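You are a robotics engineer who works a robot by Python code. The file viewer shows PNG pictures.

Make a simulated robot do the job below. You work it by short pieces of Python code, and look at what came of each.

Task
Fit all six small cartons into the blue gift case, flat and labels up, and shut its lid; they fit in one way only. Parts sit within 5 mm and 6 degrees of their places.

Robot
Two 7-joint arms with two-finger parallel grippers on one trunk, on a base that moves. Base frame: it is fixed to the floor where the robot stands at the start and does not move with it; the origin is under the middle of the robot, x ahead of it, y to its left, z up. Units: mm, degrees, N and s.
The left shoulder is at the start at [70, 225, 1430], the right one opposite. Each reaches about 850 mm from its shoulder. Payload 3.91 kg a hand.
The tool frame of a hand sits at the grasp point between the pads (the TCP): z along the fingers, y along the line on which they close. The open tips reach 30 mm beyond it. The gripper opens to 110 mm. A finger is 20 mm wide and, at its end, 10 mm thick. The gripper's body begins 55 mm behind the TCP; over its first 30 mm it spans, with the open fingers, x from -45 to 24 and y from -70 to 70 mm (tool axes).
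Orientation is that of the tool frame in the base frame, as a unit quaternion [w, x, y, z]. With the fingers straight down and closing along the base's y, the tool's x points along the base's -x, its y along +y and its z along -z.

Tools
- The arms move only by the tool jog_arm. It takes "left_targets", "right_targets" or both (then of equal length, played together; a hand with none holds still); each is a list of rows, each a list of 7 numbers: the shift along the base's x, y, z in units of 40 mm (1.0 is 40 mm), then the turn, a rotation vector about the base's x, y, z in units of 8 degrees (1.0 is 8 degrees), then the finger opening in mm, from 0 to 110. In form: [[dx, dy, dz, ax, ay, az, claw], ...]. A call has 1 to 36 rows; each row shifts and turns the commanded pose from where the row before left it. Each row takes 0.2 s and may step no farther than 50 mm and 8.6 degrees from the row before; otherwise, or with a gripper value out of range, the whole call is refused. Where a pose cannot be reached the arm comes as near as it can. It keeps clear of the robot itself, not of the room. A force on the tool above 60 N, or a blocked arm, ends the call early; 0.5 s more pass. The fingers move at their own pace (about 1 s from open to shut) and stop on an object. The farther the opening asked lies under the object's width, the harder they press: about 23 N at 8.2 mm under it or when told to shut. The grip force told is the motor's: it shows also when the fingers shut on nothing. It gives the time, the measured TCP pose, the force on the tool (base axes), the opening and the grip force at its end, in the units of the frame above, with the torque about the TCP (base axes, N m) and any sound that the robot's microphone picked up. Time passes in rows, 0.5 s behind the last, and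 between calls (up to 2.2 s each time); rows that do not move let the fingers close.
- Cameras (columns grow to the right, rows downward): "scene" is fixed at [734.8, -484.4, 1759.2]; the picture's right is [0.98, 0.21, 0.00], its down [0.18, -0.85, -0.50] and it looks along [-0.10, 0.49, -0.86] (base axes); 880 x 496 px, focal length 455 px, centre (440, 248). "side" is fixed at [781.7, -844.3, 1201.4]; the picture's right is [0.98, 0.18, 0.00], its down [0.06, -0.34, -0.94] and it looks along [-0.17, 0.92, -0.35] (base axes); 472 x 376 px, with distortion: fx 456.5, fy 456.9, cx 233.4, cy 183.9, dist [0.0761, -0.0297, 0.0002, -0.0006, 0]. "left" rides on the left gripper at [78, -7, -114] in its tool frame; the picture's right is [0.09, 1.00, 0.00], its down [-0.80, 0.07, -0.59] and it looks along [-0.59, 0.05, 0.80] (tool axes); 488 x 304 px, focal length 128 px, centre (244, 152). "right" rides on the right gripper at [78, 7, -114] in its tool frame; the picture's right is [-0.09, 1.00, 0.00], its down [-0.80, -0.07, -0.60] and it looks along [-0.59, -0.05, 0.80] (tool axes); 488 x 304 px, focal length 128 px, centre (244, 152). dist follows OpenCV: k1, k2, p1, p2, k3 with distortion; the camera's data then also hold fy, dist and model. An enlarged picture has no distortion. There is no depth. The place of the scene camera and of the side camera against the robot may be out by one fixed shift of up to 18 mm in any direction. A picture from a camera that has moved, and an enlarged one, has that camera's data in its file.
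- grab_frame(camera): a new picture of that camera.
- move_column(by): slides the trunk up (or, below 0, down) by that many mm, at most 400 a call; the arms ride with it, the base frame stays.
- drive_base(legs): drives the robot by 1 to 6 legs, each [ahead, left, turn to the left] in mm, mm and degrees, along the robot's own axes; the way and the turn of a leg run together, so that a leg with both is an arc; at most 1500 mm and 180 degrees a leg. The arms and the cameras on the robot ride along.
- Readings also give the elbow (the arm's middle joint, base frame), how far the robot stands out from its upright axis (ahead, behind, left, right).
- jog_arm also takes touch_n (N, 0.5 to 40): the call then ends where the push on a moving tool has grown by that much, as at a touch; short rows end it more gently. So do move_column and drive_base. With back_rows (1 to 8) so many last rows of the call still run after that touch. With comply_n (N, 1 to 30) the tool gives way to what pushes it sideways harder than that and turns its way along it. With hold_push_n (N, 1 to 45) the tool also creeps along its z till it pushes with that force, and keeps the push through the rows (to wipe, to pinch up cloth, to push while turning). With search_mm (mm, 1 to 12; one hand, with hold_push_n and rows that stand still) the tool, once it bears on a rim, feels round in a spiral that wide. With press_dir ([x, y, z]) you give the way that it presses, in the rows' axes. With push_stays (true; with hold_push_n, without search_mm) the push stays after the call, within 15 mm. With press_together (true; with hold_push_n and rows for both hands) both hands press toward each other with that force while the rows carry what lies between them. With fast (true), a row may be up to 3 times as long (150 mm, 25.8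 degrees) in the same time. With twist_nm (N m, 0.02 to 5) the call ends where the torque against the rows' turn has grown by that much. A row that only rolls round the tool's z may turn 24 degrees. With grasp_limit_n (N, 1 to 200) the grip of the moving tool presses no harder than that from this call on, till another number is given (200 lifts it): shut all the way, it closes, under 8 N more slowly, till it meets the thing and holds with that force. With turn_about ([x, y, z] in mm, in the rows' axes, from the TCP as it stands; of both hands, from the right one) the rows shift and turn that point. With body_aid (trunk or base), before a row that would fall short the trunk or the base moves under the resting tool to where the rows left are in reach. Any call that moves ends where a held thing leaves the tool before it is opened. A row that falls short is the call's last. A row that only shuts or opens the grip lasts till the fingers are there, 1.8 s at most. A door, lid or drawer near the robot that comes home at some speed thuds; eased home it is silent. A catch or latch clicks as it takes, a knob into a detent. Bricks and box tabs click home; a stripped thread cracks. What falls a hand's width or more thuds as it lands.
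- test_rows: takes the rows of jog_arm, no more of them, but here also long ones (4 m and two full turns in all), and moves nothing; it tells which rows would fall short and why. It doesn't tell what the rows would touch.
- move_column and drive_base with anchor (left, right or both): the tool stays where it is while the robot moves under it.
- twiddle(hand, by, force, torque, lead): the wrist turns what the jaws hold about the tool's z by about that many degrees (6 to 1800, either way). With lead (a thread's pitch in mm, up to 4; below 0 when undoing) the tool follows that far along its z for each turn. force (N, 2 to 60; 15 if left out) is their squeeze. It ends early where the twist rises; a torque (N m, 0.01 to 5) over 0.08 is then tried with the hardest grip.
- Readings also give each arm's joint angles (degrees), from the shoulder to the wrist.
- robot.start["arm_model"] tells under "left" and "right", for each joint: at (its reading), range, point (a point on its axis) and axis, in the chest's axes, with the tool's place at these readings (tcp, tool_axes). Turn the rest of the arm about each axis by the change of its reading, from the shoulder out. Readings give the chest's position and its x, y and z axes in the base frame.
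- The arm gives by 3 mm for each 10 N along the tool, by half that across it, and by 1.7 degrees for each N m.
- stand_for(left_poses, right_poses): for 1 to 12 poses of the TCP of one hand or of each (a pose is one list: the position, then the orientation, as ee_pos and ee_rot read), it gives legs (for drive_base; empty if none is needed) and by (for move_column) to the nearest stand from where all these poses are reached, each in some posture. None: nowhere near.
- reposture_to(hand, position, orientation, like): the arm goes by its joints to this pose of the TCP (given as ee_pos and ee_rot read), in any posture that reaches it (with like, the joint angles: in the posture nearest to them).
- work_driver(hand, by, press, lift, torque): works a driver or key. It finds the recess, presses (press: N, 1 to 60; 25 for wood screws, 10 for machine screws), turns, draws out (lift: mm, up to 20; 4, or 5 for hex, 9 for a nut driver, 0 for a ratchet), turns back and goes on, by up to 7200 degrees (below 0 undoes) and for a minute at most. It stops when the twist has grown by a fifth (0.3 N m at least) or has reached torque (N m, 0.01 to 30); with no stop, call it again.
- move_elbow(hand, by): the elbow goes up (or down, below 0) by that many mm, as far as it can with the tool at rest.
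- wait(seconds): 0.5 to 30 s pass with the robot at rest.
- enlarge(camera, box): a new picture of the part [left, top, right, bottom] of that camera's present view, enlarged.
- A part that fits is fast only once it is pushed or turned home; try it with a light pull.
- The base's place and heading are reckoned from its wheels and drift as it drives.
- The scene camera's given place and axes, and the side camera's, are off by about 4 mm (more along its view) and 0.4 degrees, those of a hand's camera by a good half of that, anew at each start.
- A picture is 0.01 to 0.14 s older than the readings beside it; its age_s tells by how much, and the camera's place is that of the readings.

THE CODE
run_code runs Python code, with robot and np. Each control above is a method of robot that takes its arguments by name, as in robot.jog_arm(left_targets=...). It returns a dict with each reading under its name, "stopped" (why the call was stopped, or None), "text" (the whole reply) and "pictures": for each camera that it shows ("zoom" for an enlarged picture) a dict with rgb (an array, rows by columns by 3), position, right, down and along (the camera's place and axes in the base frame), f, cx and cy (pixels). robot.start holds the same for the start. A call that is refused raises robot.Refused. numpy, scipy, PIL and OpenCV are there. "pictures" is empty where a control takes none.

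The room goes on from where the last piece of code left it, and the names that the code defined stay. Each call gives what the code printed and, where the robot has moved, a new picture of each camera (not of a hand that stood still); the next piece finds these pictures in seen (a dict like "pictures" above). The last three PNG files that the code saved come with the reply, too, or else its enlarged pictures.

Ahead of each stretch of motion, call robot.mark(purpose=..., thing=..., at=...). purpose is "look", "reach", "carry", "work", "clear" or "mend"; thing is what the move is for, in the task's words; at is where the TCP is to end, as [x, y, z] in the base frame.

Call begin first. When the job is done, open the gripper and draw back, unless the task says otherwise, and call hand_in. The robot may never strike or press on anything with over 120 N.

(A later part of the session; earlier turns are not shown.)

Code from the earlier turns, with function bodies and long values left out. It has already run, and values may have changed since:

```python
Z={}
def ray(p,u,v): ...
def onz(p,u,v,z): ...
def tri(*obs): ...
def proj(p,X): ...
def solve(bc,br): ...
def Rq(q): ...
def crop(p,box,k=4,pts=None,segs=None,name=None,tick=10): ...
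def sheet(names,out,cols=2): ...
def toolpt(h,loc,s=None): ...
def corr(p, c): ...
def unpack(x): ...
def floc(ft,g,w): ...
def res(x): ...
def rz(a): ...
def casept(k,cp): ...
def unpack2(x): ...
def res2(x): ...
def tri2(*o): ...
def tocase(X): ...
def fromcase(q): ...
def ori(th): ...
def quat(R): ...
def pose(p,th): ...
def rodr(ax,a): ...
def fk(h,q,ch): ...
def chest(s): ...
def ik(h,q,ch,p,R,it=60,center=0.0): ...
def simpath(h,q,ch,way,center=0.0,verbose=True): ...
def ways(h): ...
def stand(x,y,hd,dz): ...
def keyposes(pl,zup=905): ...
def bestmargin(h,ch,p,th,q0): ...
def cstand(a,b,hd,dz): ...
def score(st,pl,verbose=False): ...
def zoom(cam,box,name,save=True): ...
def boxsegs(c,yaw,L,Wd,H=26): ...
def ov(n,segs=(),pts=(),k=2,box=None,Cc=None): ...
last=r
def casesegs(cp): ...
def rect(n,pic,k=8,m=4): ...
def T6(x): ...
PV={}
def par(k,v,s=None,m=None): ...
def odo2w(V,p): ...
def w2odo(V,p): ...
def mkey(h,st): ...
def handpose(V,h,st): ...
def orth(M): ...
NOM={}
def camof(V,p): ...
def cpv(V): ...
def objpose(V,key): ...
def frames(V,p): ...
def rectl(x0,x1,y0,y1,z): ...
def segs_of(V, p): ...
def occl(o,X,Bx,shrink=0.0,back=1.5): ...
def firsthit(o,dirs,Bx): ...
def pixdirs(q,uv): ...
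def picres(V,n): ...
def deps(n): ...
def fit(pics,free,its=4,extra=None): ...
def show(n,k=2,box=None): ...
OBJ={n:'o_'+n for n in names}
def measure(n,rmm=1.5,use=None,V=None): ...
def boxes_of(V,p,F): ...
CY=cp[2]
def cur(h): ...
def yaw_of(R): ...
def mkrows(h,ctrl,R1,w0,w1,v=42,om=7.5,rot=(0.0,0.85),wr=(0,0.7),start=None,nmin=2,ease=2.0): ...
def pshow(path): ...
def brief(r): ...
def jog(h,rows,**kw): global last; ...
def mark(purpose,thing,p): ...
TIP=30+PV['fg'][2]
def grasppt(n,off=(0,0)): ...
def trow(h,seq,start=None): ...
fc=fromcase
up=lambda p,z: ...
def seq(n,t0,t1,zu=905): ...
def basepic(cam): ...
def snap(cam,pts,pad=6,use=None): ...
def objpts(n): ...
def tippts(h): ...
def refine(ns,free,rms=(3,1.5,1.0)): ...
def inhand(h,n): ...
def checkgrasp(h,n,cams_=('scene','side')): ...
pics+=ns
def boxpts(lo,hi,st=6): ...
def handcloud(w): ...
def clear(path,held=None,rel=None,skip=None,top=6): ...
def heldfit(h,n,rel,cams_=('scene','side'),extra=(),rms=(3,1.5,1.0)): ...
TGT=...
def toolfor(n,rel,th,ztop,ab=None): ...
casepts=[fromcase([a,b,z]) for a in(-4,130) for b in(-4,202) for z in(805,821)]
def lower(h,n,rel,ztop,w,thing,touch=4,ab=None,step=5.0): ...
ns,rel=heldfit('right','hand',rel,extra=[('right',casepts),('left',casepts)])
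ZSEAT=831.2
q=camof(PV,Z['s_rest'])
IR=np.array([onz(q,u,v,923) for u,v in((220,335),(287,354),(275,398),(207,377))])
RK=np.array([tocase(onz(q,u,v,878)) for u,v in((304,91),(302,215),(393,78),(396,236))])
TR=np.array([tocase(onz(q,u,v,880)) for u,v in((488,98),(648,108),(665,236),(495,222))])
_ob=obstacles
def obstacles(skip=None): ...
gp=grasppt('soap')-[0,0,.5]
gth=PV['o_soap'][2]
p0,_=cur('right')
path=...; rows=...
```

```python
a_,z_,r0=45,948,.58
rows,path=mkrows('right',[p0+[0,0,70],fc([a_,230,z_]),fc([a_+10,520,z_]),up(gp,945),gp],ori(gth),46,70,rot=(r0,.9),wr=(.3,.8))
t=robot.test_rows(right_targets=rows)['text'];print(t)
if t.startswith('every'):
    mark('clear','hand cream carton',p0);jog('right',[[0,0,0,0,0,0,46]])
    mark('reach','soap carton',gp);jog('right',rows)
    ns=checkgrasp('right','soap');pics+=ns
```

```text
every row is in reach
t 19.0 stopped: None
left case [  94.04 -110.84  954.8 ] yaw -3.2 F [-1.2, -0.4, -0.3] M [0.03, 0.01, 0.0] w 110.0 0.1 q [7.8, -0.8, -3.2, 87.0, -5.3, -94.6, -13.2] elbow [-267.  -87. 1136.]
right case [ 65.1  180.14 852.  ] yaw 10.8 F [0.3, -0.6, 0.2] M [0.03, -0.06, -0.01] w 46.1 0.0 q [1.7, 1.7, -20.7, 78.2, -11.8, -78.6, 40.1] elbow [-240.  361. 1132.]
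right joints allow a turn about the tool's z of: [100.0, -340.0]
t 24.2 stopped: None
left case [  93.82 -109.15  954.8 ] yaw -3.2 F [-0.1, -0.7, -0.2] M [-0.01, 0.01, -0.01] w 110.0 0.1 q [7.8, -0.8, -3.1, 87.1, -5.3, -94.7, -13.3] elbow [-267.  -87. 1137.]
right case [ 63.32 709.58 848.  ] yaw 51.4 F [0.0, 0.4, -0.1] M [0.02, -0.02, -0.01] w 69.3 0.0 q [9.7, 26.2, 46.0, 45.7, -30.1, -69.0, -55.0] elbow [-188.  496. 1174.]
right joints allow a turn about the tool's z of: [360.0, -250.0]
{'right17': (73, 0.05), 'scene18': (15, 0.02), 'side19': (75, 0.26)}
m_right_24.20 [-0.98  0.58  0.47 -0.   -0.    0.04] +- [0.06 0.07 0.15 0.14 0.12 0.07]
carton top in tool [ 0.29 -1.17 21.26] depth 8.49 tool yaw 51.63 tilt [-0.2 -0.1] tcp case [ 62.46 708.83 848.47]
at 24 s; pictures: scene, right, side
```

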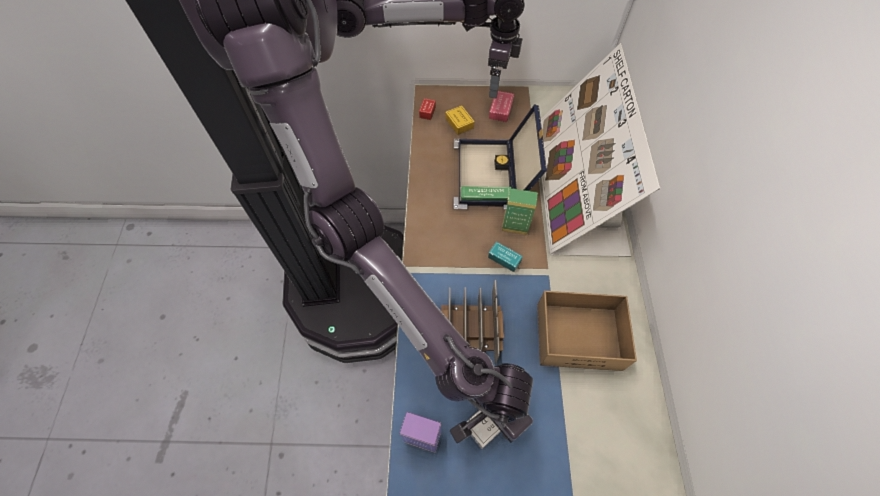

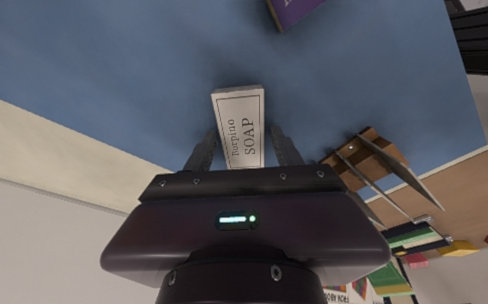

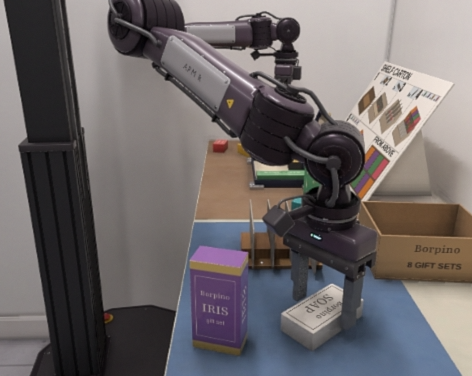

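```python
def seatfit(n,cams_=('scene','left'),rms=(2,1.0)):
    x=PV[OBJ[n]];k='seat_%s_%.2f'%(n,last['time']);par(k,[x[0],x[1],ZSEAT,0,0,x[5]],[3,3,2,1,1,2]);OBJ[n]=k
    ns=[snap(c,casepts) for c in cams_]
    refine(ns,[k]+[mkey(c,last) for c in cams_ if c in NOM],rms);x=PV[k]
    print(n,'seated: top centre (case)',tocase(x[:3]),'yaw-case %.2f'%((x[5]-CY+45)%90-45),'tilt',x[3:5]);return ns
ns=seatfit('hand')
Rr,tr=inhand('right','soap');rel=(np.eye(3)@rz(0)@ori(0).as_matrix().T@np.eye(3),np.array([tr[0],0,tr[2]]),52)
print(Rr,rel[0])
pt,Rt=toolfor('soap',rel,CY+90,853);p0,_=cur('right')
for z_,r0,r1 in((945,.1,.5),(945,.55,.92),(945,.3,.9),(945,.7,.95)):
    rows,path=mkrows('right',[up(p0,955),fc([50,520,z_+5]),fc([35,300,z_-10]),up(pt,905),pt],Rt,44,44,v=36,rot=(r0,r1))
    print(z_,r0,r1,len(rows),robot.test_rows(right_targets=rows)['text'][:160]);clear(path,'soap',rel)
    o=simpath('right',last['right_joint angles'],chest(last),[(str(i),P,yaw_of(R)) for i,(P,R,w) in enumerate(path)],verbose=False);print('   j2',[int(a[2][1]) for a in o])
pshow(path)
```

```text
{'scene20': (137, 0.09), 'left21': (138, 0.18)}
seat_hand_24.20 [ 705.46  214.23  831.27    0.17   -0.07 -168.95] +- [0.07 0.1  0.14 0.22 0.13 0.12]
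m_left_24.20 [ 0.02  0.42 -0.04 -0.03 -0.03  0.11] +- [0.43 0.19 0.49 0.07 0.12 0.07]
hand seated: top centre (case) [ 63.97 179.93 831.27] yaw-case 0.22 tilt [ 0.17 -0.07]
[[-1.    0.01  0.  ]
 [ 0.01  1.    0.  ]
 [-0.    0.   -1.  ]] [[-1.  0.  0.]
 [ 0.  1.  0.]
 [ 0.  0. -1.]]
945 0.1 0.5 23 every row is in reach
clearance [((5.6, 0.5), ('load', 'table')), ((6.3, 23), ('load', 'wallF')), ((6.3, 23), ('load', 'wallL')), ((13.6, 12), ('load', 'rack')), ((23.0, 0.5), ('hand', 'table')), ((23.4, 23), ('hand', 'wallF'))]
   j2 [25, 25, 22, 18, 12, 7, 2, 0, -4, -6, -8, -8, -8, -6, -4, -2, -1, 0, 0, 0, 0, -2, -3, -3]
945 0.55 0.92 23 every row is in reach
clearance [((5.6, 0.5), ('load', 'table')), ((6.3, 23), ('load', 'wallF')), ((6.3, 23), ('load', 'wallL')), ((12.1, 14.5), ('load', 'jasmine')), ((13.5, 12), ('load', 'rack')), ((23.0, 0.5), ('hand', 'table'))]
   j2 [25, 25, 22, 18, 12, 6, 2, -1, -4, -6, -7, -7, -6, -4, -2, -1, 0, 0, 0, 0, 0, -2, -3, -3]
945 0.3 0.9 23 every row is in reach
clearance [((5.6, 0.5), ('load', 'table')), ((6.3, 23), ('load', 'wallF')), ((6.3, 23), ('load', 'wallL')), ((13.7, 12), ('load', 'rack')), ((19.8, 14), ('load', 'jasmine')), ((23.0, 0.5), ('hand', 'table'))]
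   j2 [25, 25, 22, 18, 12, 7, 2, -1, -4, -6, -7, -7, -6, -5, -3, -2, 0, 0, 0, 0, 0, -2, -3, -3]
945 0.7 0.95 25 every row is in reach
clearance [((5.5, 0.5), ('load', 'table')), ((6.3, 25), ('load', 'wallF')), ((6.3, 25), ('load', 'wallL')), ((8.0, 15), ('load', 'jasmine')), ((13.7, 12.5), ('load', 'rack')), ((22.9, 0.5), ('hand', 'table'))]
   j2 [25, 25, 22, 18, 12, 7, 2, -1, -4, -6, -7, -7, -6, -4, -3, -1, 0, 1, 1, 1, 0, 0, 0, -2, -3, -3]
[ 62 709 848] 52 44 | [ 62 709 860] 52 44 | [ 62 705 886] 52 44 | [ 61 693 918] 52 44 | [ 60 668 942] 52 44 | [ 58 635 952] 52 44 | [ 55 600 952] 52 44 | [ 53 566 951] 52 44 | [ 51 531 949] 52 44 | [ 48 496 948] 52 44 | [ 46 462 946] 52 44 | [ 44 427 944] 52 44 | [ 41 393 941] 52 44 | [ 39 358 939] 52 44 | [ 37 324 936] 52 44 | [ 36 289 932] 52 44 | [ 34 255 929] 52 44 | [ 33 223 925] 59 44 | [ 32 198 923] 67 44 | [ 31 176 920] 74 44 | [ 30 155 917] 81 44 | [ 30 132 913] 88 44 | [ 29 106 908] 95 44 | [ 28  74 897] 101 44 | [ 27  56 882] 101 44 | [ 27  54 874] 101 44 |
at 24 s; pictures: scene, side, 108_zoom.png, 109_zoom.png
```

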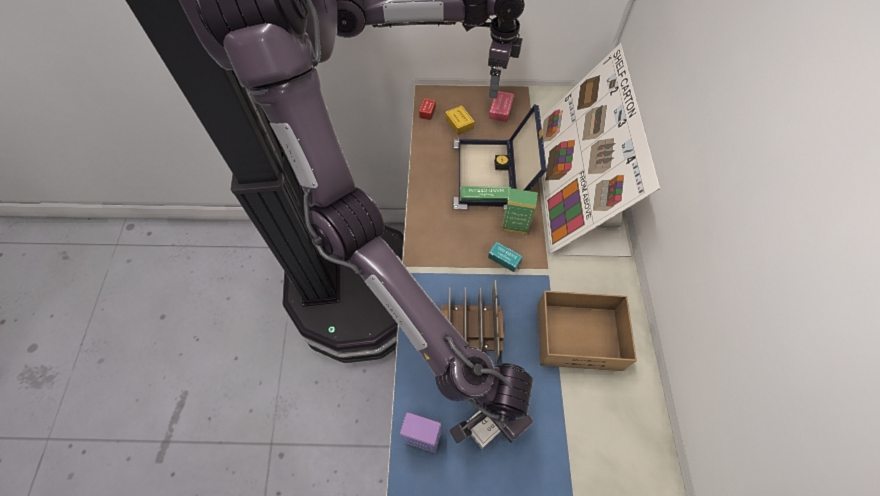

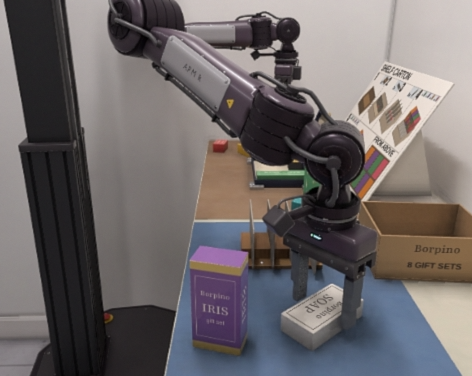

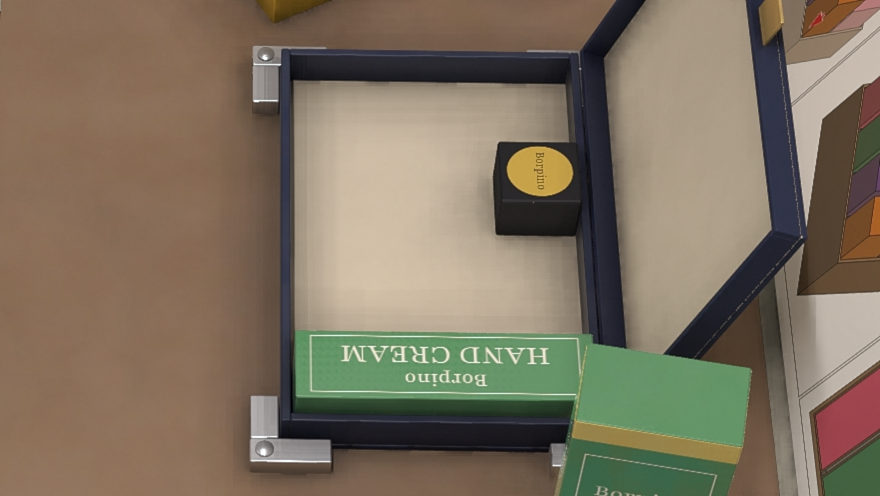

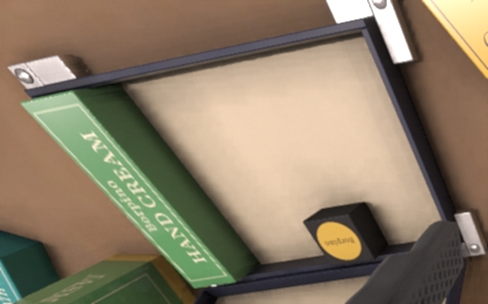

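```python
rows,path=mkrows('right',[up(p0,960),fc([52,500,963]),fc([40,300,942]),up(pt,905),pt],Rt,43,43,v=36,rot=(.15,.7))
t=robot.test_rows(right_targets=rows)['text'];print(t);clear(path,'soap',rel)
if t.startswith('every'):
    mark('reach','soap carton',p0);r=jog('right',[[0,0,0,0,0,0,43]])
    if 49<r['right_gripper_width']<54:
        mark('carry','soap carton',pt-[0,0,22]);jog('right',rows)
        ns,rel=heldfit('right','soap',rel,extra=[('right',casepts),('left',casepts)])
```

```text
every row is in reach
clearance [((5.6, 0.5), ('load', 'table')), ((6.3, 23), ('load', 'wallF')), ((6.3, 23), ('load', 'wallL')), ((16.7, 3.5), ('load', 'rack')), ((22.9, 15), ('hand', 'jasmine')), ((23.0, 0.5), ('hand', 'table'))]
t 24.9 stopped: None
left case [  93.81 -109.05  954.9 ] yaw -3.2 F [-0.6, -0.4, -0.4] M [0.0, -0.01, 0.03] w 110.0 0.1 q [7.8, -0.8, -3.1, 87.1, -5.4, -94.7, -13.3] elbow [-267.  -87. 1137.]
right case [ 64.18 709.34 847.1 ] yaw 51.4 F [1.0, 0.4, 0.9] M [0.03, -0.01, 0.01] w 52.1 20.7 q [9.8, 26.3, 45.9, 45.5, -30.1, -68.9, -55.1] elbow [-188.  496. 1174.]
right joints allow a turn about the tool's z of: [360.0, -250.0]
t 30.6 stopped: None
left case [  94.61 -111.14  955.  ] yaw -3.2 F [1.0, -0.2, -0.6] M [-0.02, 0.0, -0.01] w 110.0 0.1 q [7.7, -0.8, -3.2, 87.2, -5.3, -94.7, -13.2] elbow [-267.  -87. 1137.]
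right case [ 27.86  54.96 873.2 ] yaw 100.7 F [0.1, 0.0, -0.4] M [-0.01, 0.01, 0.03] w 52.1 20.3 q [12.9, -2.4, -38.8, 69.4, -32.3, -78.9, -11.7] elbow [-188.  327. 1142.]
right joints allow a turn about the tool's z of: [90.0, -270.0]
{'right22': (108, 0.15), 'scene23': (154, 0.13), 'side24': (229, 0.26), 'right25': (140, 0.09), 'left26': (115, 0.08)}
h_soap_30.60 [645.89 330.01 852.18  -0.48  -0.16 100.97] +- [0.04 0.09 0.06 0.19 0.06 0.06]
m_left_30.60 [-0.45 -0.29  0.01 -0.05  0.02 -0.03] +- [0.32 0.26 0.45 0.12 0.11 0.08]
m_right_30.60 [-0.61 -0.04 -0.16  0.06  0.1   0.06] +- [0.06 0.1  0.17 0.09 0.08 0.04]
soap top centre (case) [ 27.22  55.02 852.18] yaw-case 0.13 tilt [-0.48 -0.16] | in tool [ 0.12  0.08 20.86] depth 8.89 tcp [ 27.25  54.89 873.04]
at 31 s; pictures: scene, right, side
```

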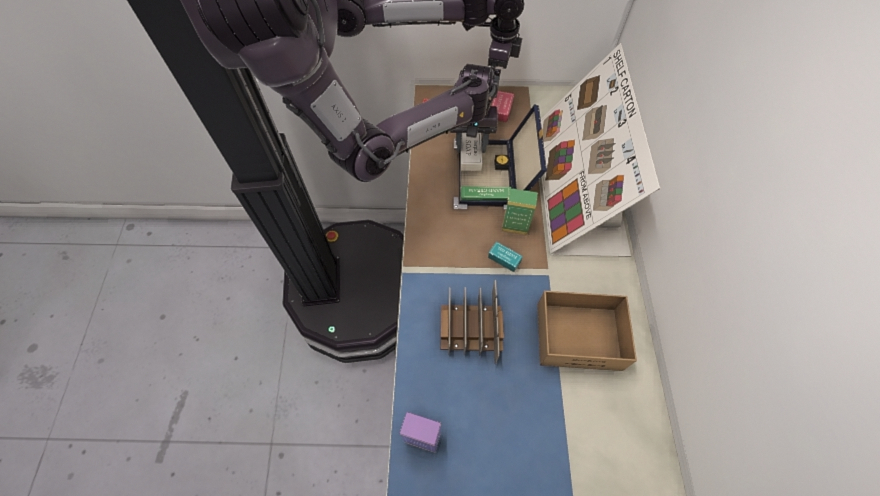

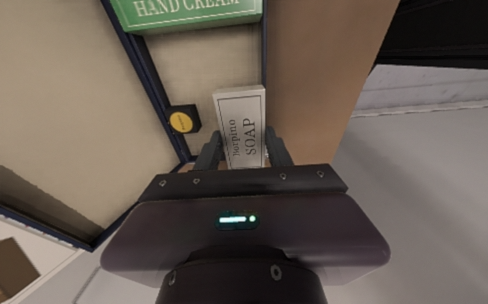

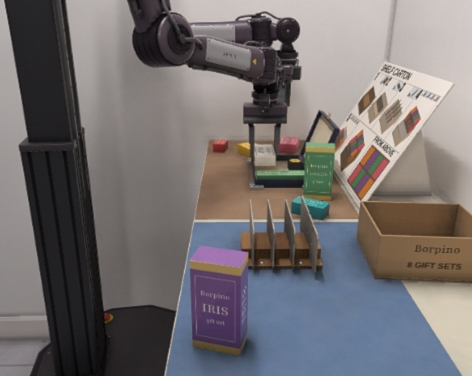

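```python
lower('right','soap',rel,ZSEAT,43,'soap carton',ab=(27.1,54.3))
ns,rel=heldfit('right','soap',rel,extra=[('right',casepts),('left',casepts)])
```

```text
move [ -0.26   0.68 -20.98] -0.13121477486072308
t 32.1 stopped: None
left case [  94.53 -111.26  955.  ] yaw -3.2 F [0.4, 0.6, -0.9] M [0.01, 0.0, 0.0] w 110.0 0.2 q [7.7, -0.8, -3.2, 87.2, -5.3, -94.7, -13.2] elbow [-267.  -87. 1137.]
right case [ 26.62  53.41 851.2 ] yaw 100.7 F [-0.5, -0.2, 0.6] M [-0.1, 0.06, 0.02] w 52.1 20.9 q [14.5, -2.3, -41.3, 64.7, -30.2, -74.9, -11.9] elbow [-183.  323. 1144.]
right joints allow a turn about the tool's z of: [70.0, -270.0]
{'right27': (101, 0.12), 'scene28': (165, 0.13), 'side29': (225, 0.19), 'right30': (132, 0.09), 'left31': (101, 0.09)}
h_soap_32.10 [645.01 330.57 831.39  -0.55  -0.01 100.91] +- [0.04 0.09 0.06 0.2  0.07 0.06]
m_left_32.10 [-0.29 -0.19  0.02 -0.04 -0.01 -0.07] +- [0.38 0.28 0.5  0.12 0.12 0.09]
m_right_32.10 [-0.01 -0.73  1.01  0.06  0.14  0.02] +- [0.06 0.09 0.16 0.09 0.09 0.05]
soap top centre (case) [ 26.46  54.29 831.39] yaw-case 0.08 tilt [-0.55 -0.01] | in tool [ 0.13  0.08 20.82] depth 8.93 tcp [ 26.47  54.12 852.21]
at 32 s; pictures: scene, right, side
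```

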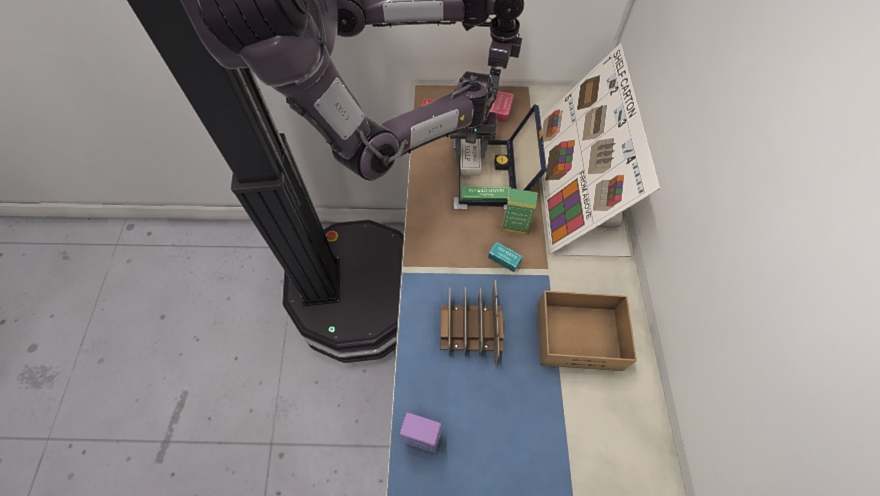

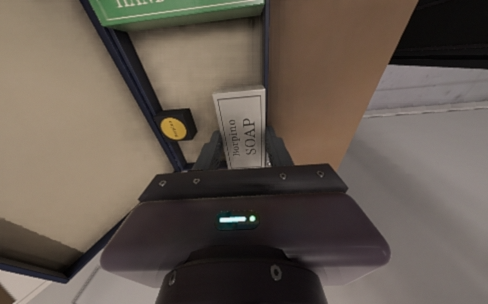

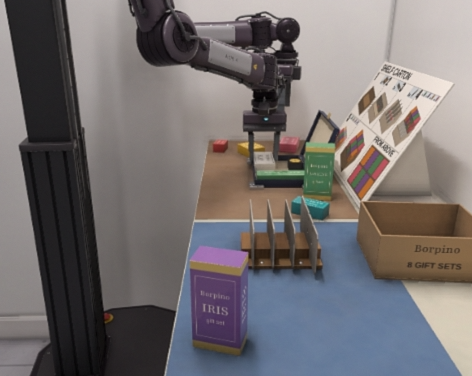

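```python
gp=grasppt('bath')+[0,0,1.7];gth=PV['o_bath'][2]-90;p0,_=cur('right')
for a_,z_,r0,r1 in((20,915,.3,.9),(25,930,.3,.9),(10,905,.4,.9)):
    rows,path=mkrows('right',[p0+[0,0,55],fc([a_,250,z_]),fc([a_+15,350,z_]),up(gp,z_-5),gp],ori(gth),62,88,rot=(r0,r1),wr=(.55,.9))
    print(a_,z_,len(rows),robot.test_rows(right_targets=rows)['text'][:160]);clear(path)
    o=simpath('right',last['right_joint angles'],chest(last),[(str(i),P,yaw_of(R)) for i,(P,R,w) in enumerate(path)],verbose=False);print('   j2',[int(a[2][1]) for a in o])
pshow(path)
```

```text
20 915 13 every row is in reach
clearance [((4.9, 0.5), ('hand', 'soap')), ((7.4, 0.5), ('hand', 'wallF')), ((8.9, 12.5), ('hand', 'bath')), ((19.7, 13), ('hand', 'table')), ((23.9, 0.5), ('hand', 'block')), ((26.2, 12), ('hand', 'jasmine'))]
   j2 [-3, -2, -2, 0, 1, 2, 2, 1, 0, -1, 0, 4, 7, 8]
25 930 13 every row is in reach
clearance [((4.9, 0.5), ('hand', 'soap')), ((7.6, 0.5), ('hand', 'wallF')), ((8.9, 12.5), ('hand', 'bath')), ((19.7, 13), ('hand', 'table')), ((23.9, 0.5), ('hand', 'block')), ((25.5, 7), ('hand', 'jasmine'))]
   j2 [-3, -2, -2, 0, 0, 0, 0, -1, -2, -3, 0, 4, 7, 8]
10 905 13 every row is in reach
clearance [((5.0, 0.5), ('hand', 'soap')), ((7.4, 0.5), ('hand', 'wallF')), ((8.8, 12.5), ('hand', 'bath')), ((19.7, 13), ('hand', 'table')), ((23.9, 0.5), ('hand', 'block')), ((26.2, 12.5), ('hand', 'jasmine'))]
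   j2 [-3, -2, -1, 0, 2, 3, 3, 3, 2, 0, 1, 4, 7, 8]
[ 26  54 852] 101 62 | [ 26  56 864] 101 62 | [ 25  72 889] 101 62 | [ 22 108 903] 101 62 | [ 19 146 906] 101 62 | [ 16 185 906] 101 62 | [ 14 224 905] 98 62 | [ 14 263 905] 92 62 | [ 18 300 905] 85 68 | [ 30 335 905] 78 76 | [ 64 352 903] 72 84 | [ 96 353 885] 68 88 | [104 353 860] 68 88 | [104 353 851] 68 88 |
at 32 s; pictures: scene, side
```

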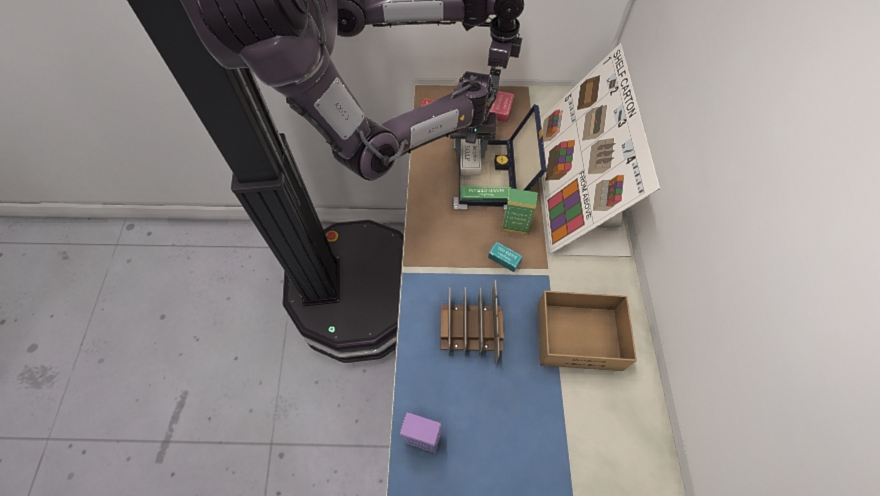

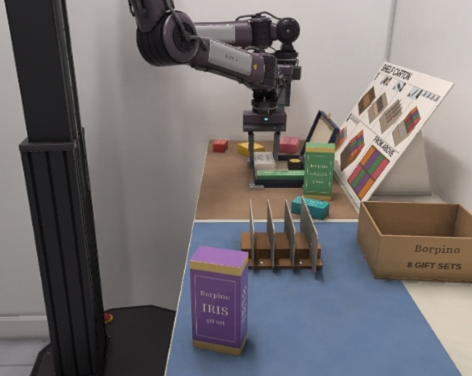

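```python
a_,z_,r0,r1=16,915,.3,.9
rows,path=mkrows('right',[p0+[0,0,62],fc([a_,250,z_]),fc([a_+15,350,z_]),up(gp,z_-5),gp],ori(gth),62,88,v=38,rot=(r0,r1),wr=(.55,.9))
t=robot.test_rows(right_targets=rows)['text'];print(t);clear(path)
if t.startswith('every'):
    mark('clear','soap carton',p0);jog('right',[[0,0,0,0,0,0,62]])
    mark('reach','bath oil carton',gp);jog('right',rows)
    ns=seatfit('soap');ns=checkgrasp('right','bath');pics+=ns
```

```text
every row is in reach
clearance [((4.9, 0.5), ('hand', 'soap')), ((7.0, 0.5), ('hand', 'wallF')), ((8.9, 13.5), ('hand', 'bath')), ((19.7, 14), ('hand', 'table')), ((23.9, 0.5), ('hand', 'block')), ((26.2, 13), ('hand', 'jasmine'))]
t 32.9 stopped: None
left case [  94.64 -111.34  954.9 ] yaw -3.2 F [-0.5, 0.4, 0.1] M [-0.02, -0.03, -0.03] w 110.0 0.1 q [7.7, -0.8, -3.2, 87.2, -5.3, -94.7, -13.2] elbow [-267.  -87. 1137.]
right case [ 26.65  53.82 851.3 ] yaw 100.9 F [0.3, -0.6, 0.0] M [0.03, -0.04, 0.02] w 62.4 0.0 q [14.6, -2.4, -41.3, 64.5, -30.1, -74.9, -12.0] elbow [-183.  323. 1144.]
right joints allow a turn about the tool's z of: [70.0, -270.0]
t 36.7 stopped: None
left case [  95.65 -110.74  955.4 ] yaw -3.2 F [0.6, -0.3, 0.1] M [0.03, -0.01, 0.03] w 110.0 0.0 q [7.7, -0.8, -3.2, 87.2, -5.3, -94.7, -13.2] elbow [-267.  -87. 1137.]
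right case [103.32 354.04 849.4 ] yaw 68.1 F [-0.3, 0.3, -0.2] M [-0.01, -0.03, 0.0] w 88.5 0.1 q [1.4, 8.3, 4.8, 76.5, -35.4, -75.8, -19.8] elbow [-233.  401. 1133.]
right joints allow a turn about the tool's z of: [160.0, -260.0]
{'scene32': (74, 0.06), 'left33': (208, 0.1)}
seat_soap_36.70 [645.14 330.64 831.24   0.07   0.04 101.01] +- [0.06 0.1  0.1  0.31 0.11 0.09]
m_left_36.70 [-1.24 -0.83 -0.45 -0.04  0.09  0.04] +- [0.27 0.16 0.37 0.06 0.09 0.04]
soap seated: top centre (case) [ 26.61  54.26 831.24] yaw-case 0.17 tilt [0.07 0.04]
{'right34': (66, 0.16), 'scene35': (48, 0.09), 'side36': (49, 0.29)}
m_right_36.70 [-0.17  0.56  0.79 -0.   -0.01 -0.13] +- [0.07 0.09 0.14 0.13 0.11 0.09]
carton top in tool [-0.32 -0.5  22.98] depth 6.77 tool yaw 68.17 tilt [ 0.17 -0.03] tcp case [103.26 353.45 850.19]
at 37 s; pictures: scene, right, side
```

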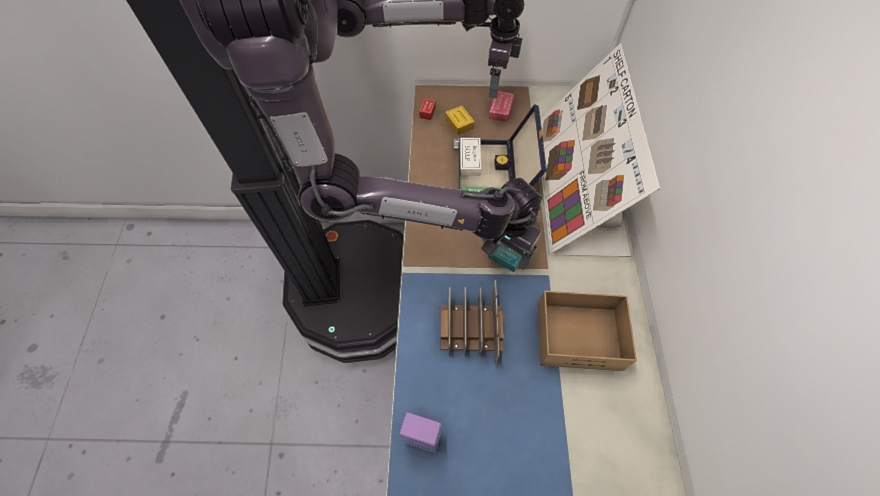

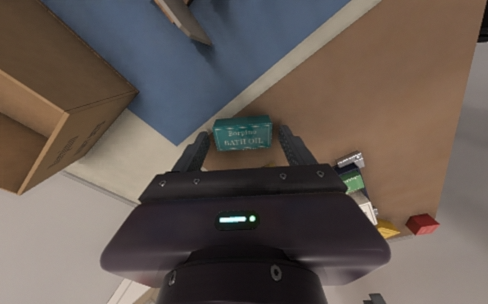

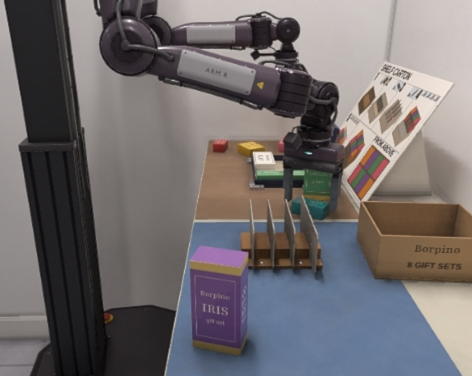

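```python
gp=grasppt('per');gth=PV['o_per'][2]-90;p0,_=cur('left')
rows1,path1=mkrows('left',[up(gp,915),gp],ori(gth),110,104,v=36)
clear(path1)
rel=(ori(gth).as_matrix().T@rz(PV['o_per'][2]),np.array([0,0,TIP-8]),88)
pt,Rt=toolfor('per',rel,CY-90,863)
for r0,r1 in((.15,.8),(.1,.6),(.4,.9)):
    rows,path=mkrows('left',[up(gp,905),fc([60,-20,910]),up(pt,910),pt],Rt,79,79,v=34,rot=(r0,r1),start=(gp,ori(gth)))
    print(len(rows),robot.test_rows(left_targets=rows1+rows+[[0,0,-.8,0,0,0,79]])['text'][:200]);clear(path,'per',rel)
    o=simpath('left',last['left_joint angles'],chest(last),[(str(i),P,yaw_of(R)) for i,(P,R,w) in enumerate(path)],verbose=False);print('   j2',[int(a[2][1]) for a in o])
pshow(path)
```

```text
clearance [((7.9, 5), ('hand', 'per')), ((18.0, 6), ('hand', 'table')), ((47.4, 6), ('hand', 'roomwall')), ((57.4, 4.5), ('hand', 'can')), ((71.7, 6), ('hand', 'wallL')), ((72.0, 6), ('hand', 'lid'))]
16 every row is in reach
clearance [((5.4, 0.5), ('load', 'table')), ((6.0, 16), ('load', 'hand')), ((6.0, 16), ('load', 'soap')), ((16.2, 16), ('load', 'wallF')), ((22.6, 16), ('load', 'block')), ((23.2, 0.5), ('hand', 'table'))]
   j2 [1, 0, 0, 0, 0, 0, 0, 0, 0, 0, 0, 0, -1, -2, -3, -4, -4]
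17 every row is in reach
clearance [((5.6, 0.5), ('load', 'table')), ((6.0, 17), ('load', 'hand')), ((6.0, 17), ('load', 'soap')), ((16.2, 17), ('load', 'wallF')), ((22.6, 17), ('load', 'block')), ((23.4, 0.5), ('hand', 'table'))]
   j2 [1, 0, 0, 0, 0, 0, 0, 0, 0, 0, 0, 0, 0, -1, -2, -3, -4, -4]
17 every row is in reach
clearance [((5.6, 0.5), ('load', 'table')), ((6.0, 17), ('load', 'hand')), ((6.0, 17), ('load', 'soap')), ((16.2, 17), ('load', 'wallF')), ((22.6, 17), ('load', 'block')), ((23.4, 0.5), ('hand', 'table'))]
   j2 [1, 0, 0, 0, 0, -1, -1, 0, -1, -1, -1, -1, -1, -2, -2, -3, -4, -4]
[ 118 -138  849] -3 79 | [ 118 -138  860] -3 79 | [ 114 -130  884] -3 79 | [ 102 -105  903] -3 79 | [ 87 -75 908] -3 79 | [ 74 -44 909] -5 79 | [ 68 -24 909] -12 79 | [ 64  -8 909] -20 79 | [ 60   6 910] -27 79 | [ 58  19 910] -35 79 | [ 56  32 910] -42 79 | [ 54  45 910] -50 79 | [ 53  59 910] -57 79 | [ 51  73 910] -65 79 | [ 49  90 909] -72 79 | [ 47 114 904] -79 79 | [ 45 133 892] -79 79 | [ 45 135 885] -79 79 |
at 37 s; pictures: scene, side
```

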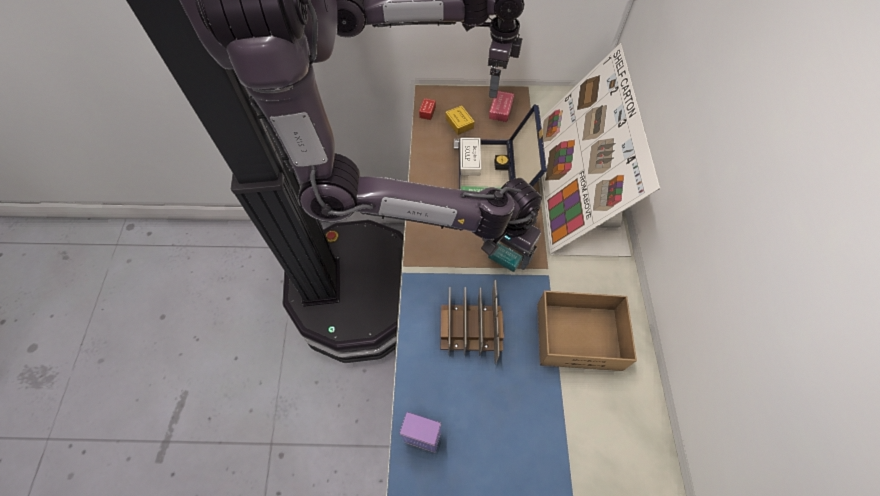

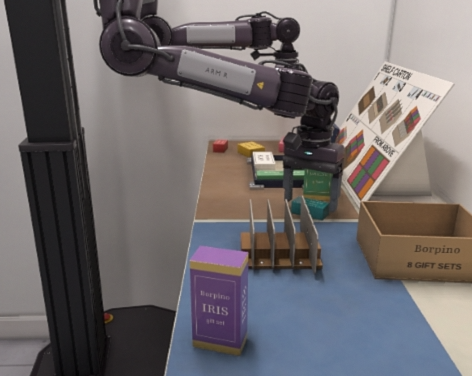

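```python
mark('reach','perfume carton',gp);jog('left',rows1)
ns=checkgrasp('left','per');pics+=ns
```

```text
t 38.4 stopped: None
left case [ 118.58 -137.35  848.8 ] yaw -3.2 F [0.2, 0.0, 0.1] M [-0.02, 0.0, 0.01] w 104.4 0.0 q [16.3, 1.0, -1.8, 59.6, -5.4, -75.4, -15.1] elbow [-226. -103. 1149.]
right case [103.26 353.82 849.5 ] yaw 68.1 F [0.0, 0.4, -0.7] M [0.05, -0.03, 0.01] w 88.5 0.2 q [1.4, 8.3, 4.8, 76.6, -35.4, -75.8, -19.8] elbow [-233.  401. 1133.]
left joints allow a turn about the tool's z of: [300.0, -80.0]
{'left37': (83, 0.06), 'scene38': (128, 0.06), 'side39': (96, 0.28)}
m_left_38.40 [-0.06  0.53  0.6   0.02 -0.03 -0.  ] +- [0.08 0.09 0.13 0.13 0.12 0.09]
carton top in tool [ 0.45  0.37 22.19] depth 7.56 tool yaw -3.06 tilt [0.26 0.01] tcp case [ 118.63 -137.89  849.4 ]
at 38 s; pictures: scene, left, side
```

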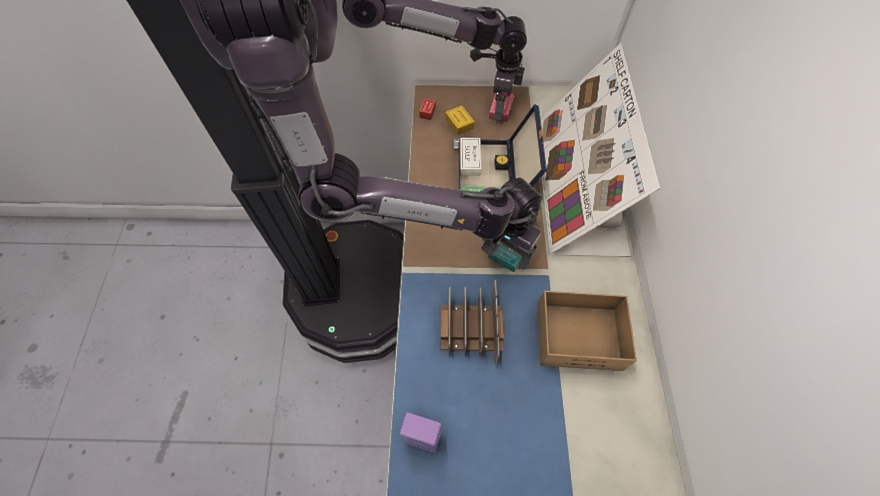

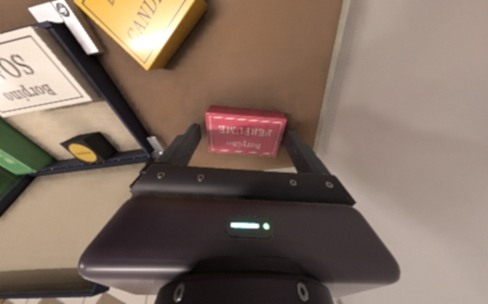

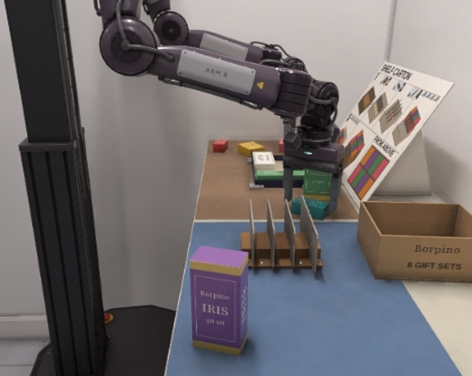

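```python
def griprel(h,n,width):
    Rr,tr=inhand(h,n);a=np.degrees(np.arctan2(Rr[1,0],Rr[0,0]));da=(a+45)%90-45
    return (rz(-da)@Rr,np.array([tr[0],0,tr[2]]),width)
rel=griprel('left','per',88);p0,_=cur('left')
pt,Rt=toolfor('per',rel,CY-90,862,ab=(45.2,135.1))
rows,path=mkrows('left',[up(p0,905),fc([60,-20,910]),up(pt,912),pt],Rt,79,79,v=34,rot=(.15,.8))
t=robot.test_rows(left_targets=rows)['text'];print(t);clear(path,'per',rel)
if t.startswith('every'):
    mark('reach','perfume carton',p0);r=jog('left',[[0,0,0,0,0,0,79]])
    if 85<r['left_gripper_width']<90:
        mark('carry','perfume carton',pt-[0,0,31]);jog('left',rows)
        ns,rel=heldfit('left','per',rel,extra=[('left',casepts)])
```

```text
every row is in reach
clearance [((5.0, 16), ('load', 'soap')), ((5.1, 16), ('load', 'hand')), ((5.5, 0.5), ('load', 'table')), ((15.2, 16), ('load', 'wallF')), ((22.1, 16), ('load', 'block')), ((23.6, 0.5), ('hand', 'table'))]
t 39.2 stopped: None
left case [ 118.68 -137.33  848.9 ] yaw -3.2 F [0.3, 0.2, 0.4] M [-0.02, -0.01, -0.02] w 88.2 20.1 q [16.4, 0.9, -1.8, 59.6, -5.4, -75.5, -15.1] elbow [-226. -103. 1149.]
right case [103.48 353.76 849.5 ] yaw 68.1 F [0.1, -0.2, 0.5] M [-0.03, 0.04, -0.01] w 88.5 0.1 q [1.4, 8.3, 4.8, 76.6, -35.4, -75.8, -19.8] elbow [-233.  401. 1133.]
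left joints allow a turn about the tool's z of: [300.0, -80.0]
t 43.5 stopped: None
left case [ 44.8  133.46 884.5 ] yaw -79.1 F [-0.5, 0.2, -0.8] M [0.02, 0.0, -0.01] w 88.2 20.0 q [11.7, -4.1, -36.9, 71.0, -26.3, -81.5, -34.9] elbow [-246.  -61. 1144.]
right case [103.42 354.06 849.2 ] yaw 68.1 F [0.0, 0.2, -0.4] M [0.0, 0.03, 0.0] w 88.5 0.1 q [1.5, 8.3, 4.7, 76.5, -35.4, -75.8, -19.8] elbow [-233.  401. 1133.]
left joints allow a turn about the tool's z of: [250.0, -70.0]
{'left40': (126, 0.18), 'scene41': (0, None), 'side42': (126, 0.34), 'left43': (202, 0.15)}
h_per_43.50 [677.26 257.   862.43   0.33  -0.04  10.6 ] +- [0.06 0.07 0.07 0.14 0.15 0.1 ]
m_left_43.50 [-0.53  0.28 -0.01 -0.    0.06 -0.19] +- [0.08 0.09 0.11 0.08 0.08 0.04]
per top centre (case) [ 44.31 132.62 862.43] yaw-case -0.23 tilt [ 0.33 -0.04] | in tool [ 0.57 -0.08 22.05] depth 7.69 tcp [ 44.33 133.09 884.49]
at 44 s; pictures: scene, left, side
```

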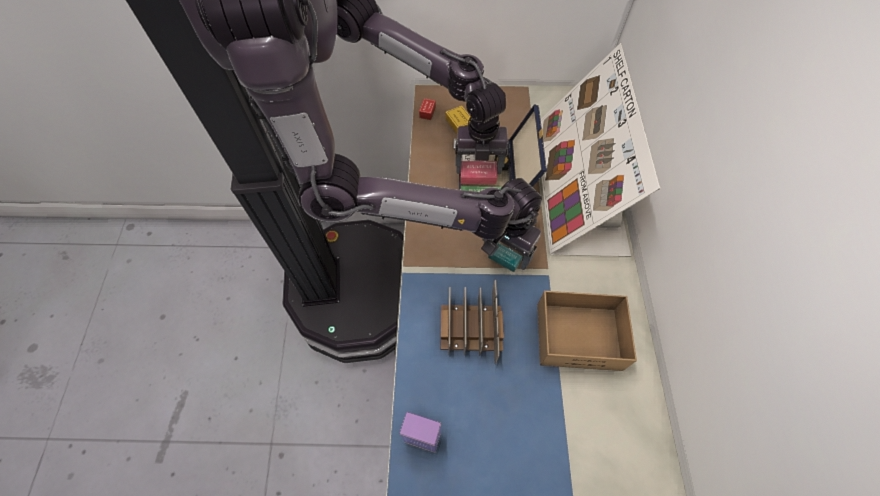

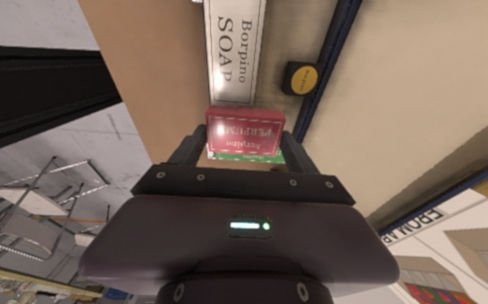

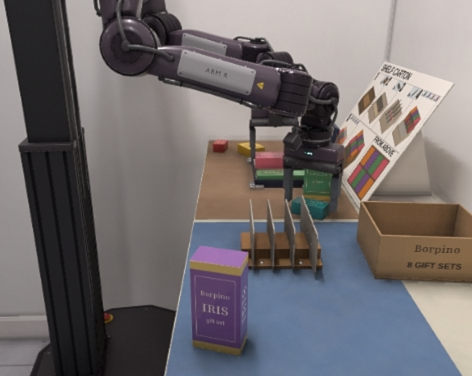

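```python
_bo2=boxes_of
def boxes_of(V,p,F):
    Bx=_bo2(V,p,F);out=[]
    for b in Bx:
        if b[2][0]==-60 and b[2][1]==-55: b=(b[0],b[1],np.array([-40,-30,-30.]),np.array([b[3][0]-40,30,30]))
        if b[2][0]==-48 and b[2][1]==-55: b=(b[0],b[1],np.array([-36,-36,-220.]),np.array([36,36,-110]))
        out.append(b)
    return out
refine(ns,[OBJ['per'],mkey('left',last)],(1.5,1.0));x=PV[OBJ['per']];print(tocase(x[:3]),x[5]-CY)
sheet([show(n_) for n_ in ns[:2]],'sheet1',1)
```

```text
{'left40': (126, 0.12), 'scene41': (61, 0.4), 'side42': (126, 0.34), 'left43': (202, 0.15)}
h_per_43.50 [677.33 256.9  862.27  -0.01  -0.1   10.65] +- [0.04 0.07 0.06 0.13 0.12 0.08]
m_left_43.50 [-0.46  0.28 -0.03 -0.03  0.1  -0.18] +- [0.06 0.09 0.11 0.08 0.07 0.04]
[ 44.36 132.73 862.27] -0.18931787486494578
at 44 s; pictures: sheet1.png
```

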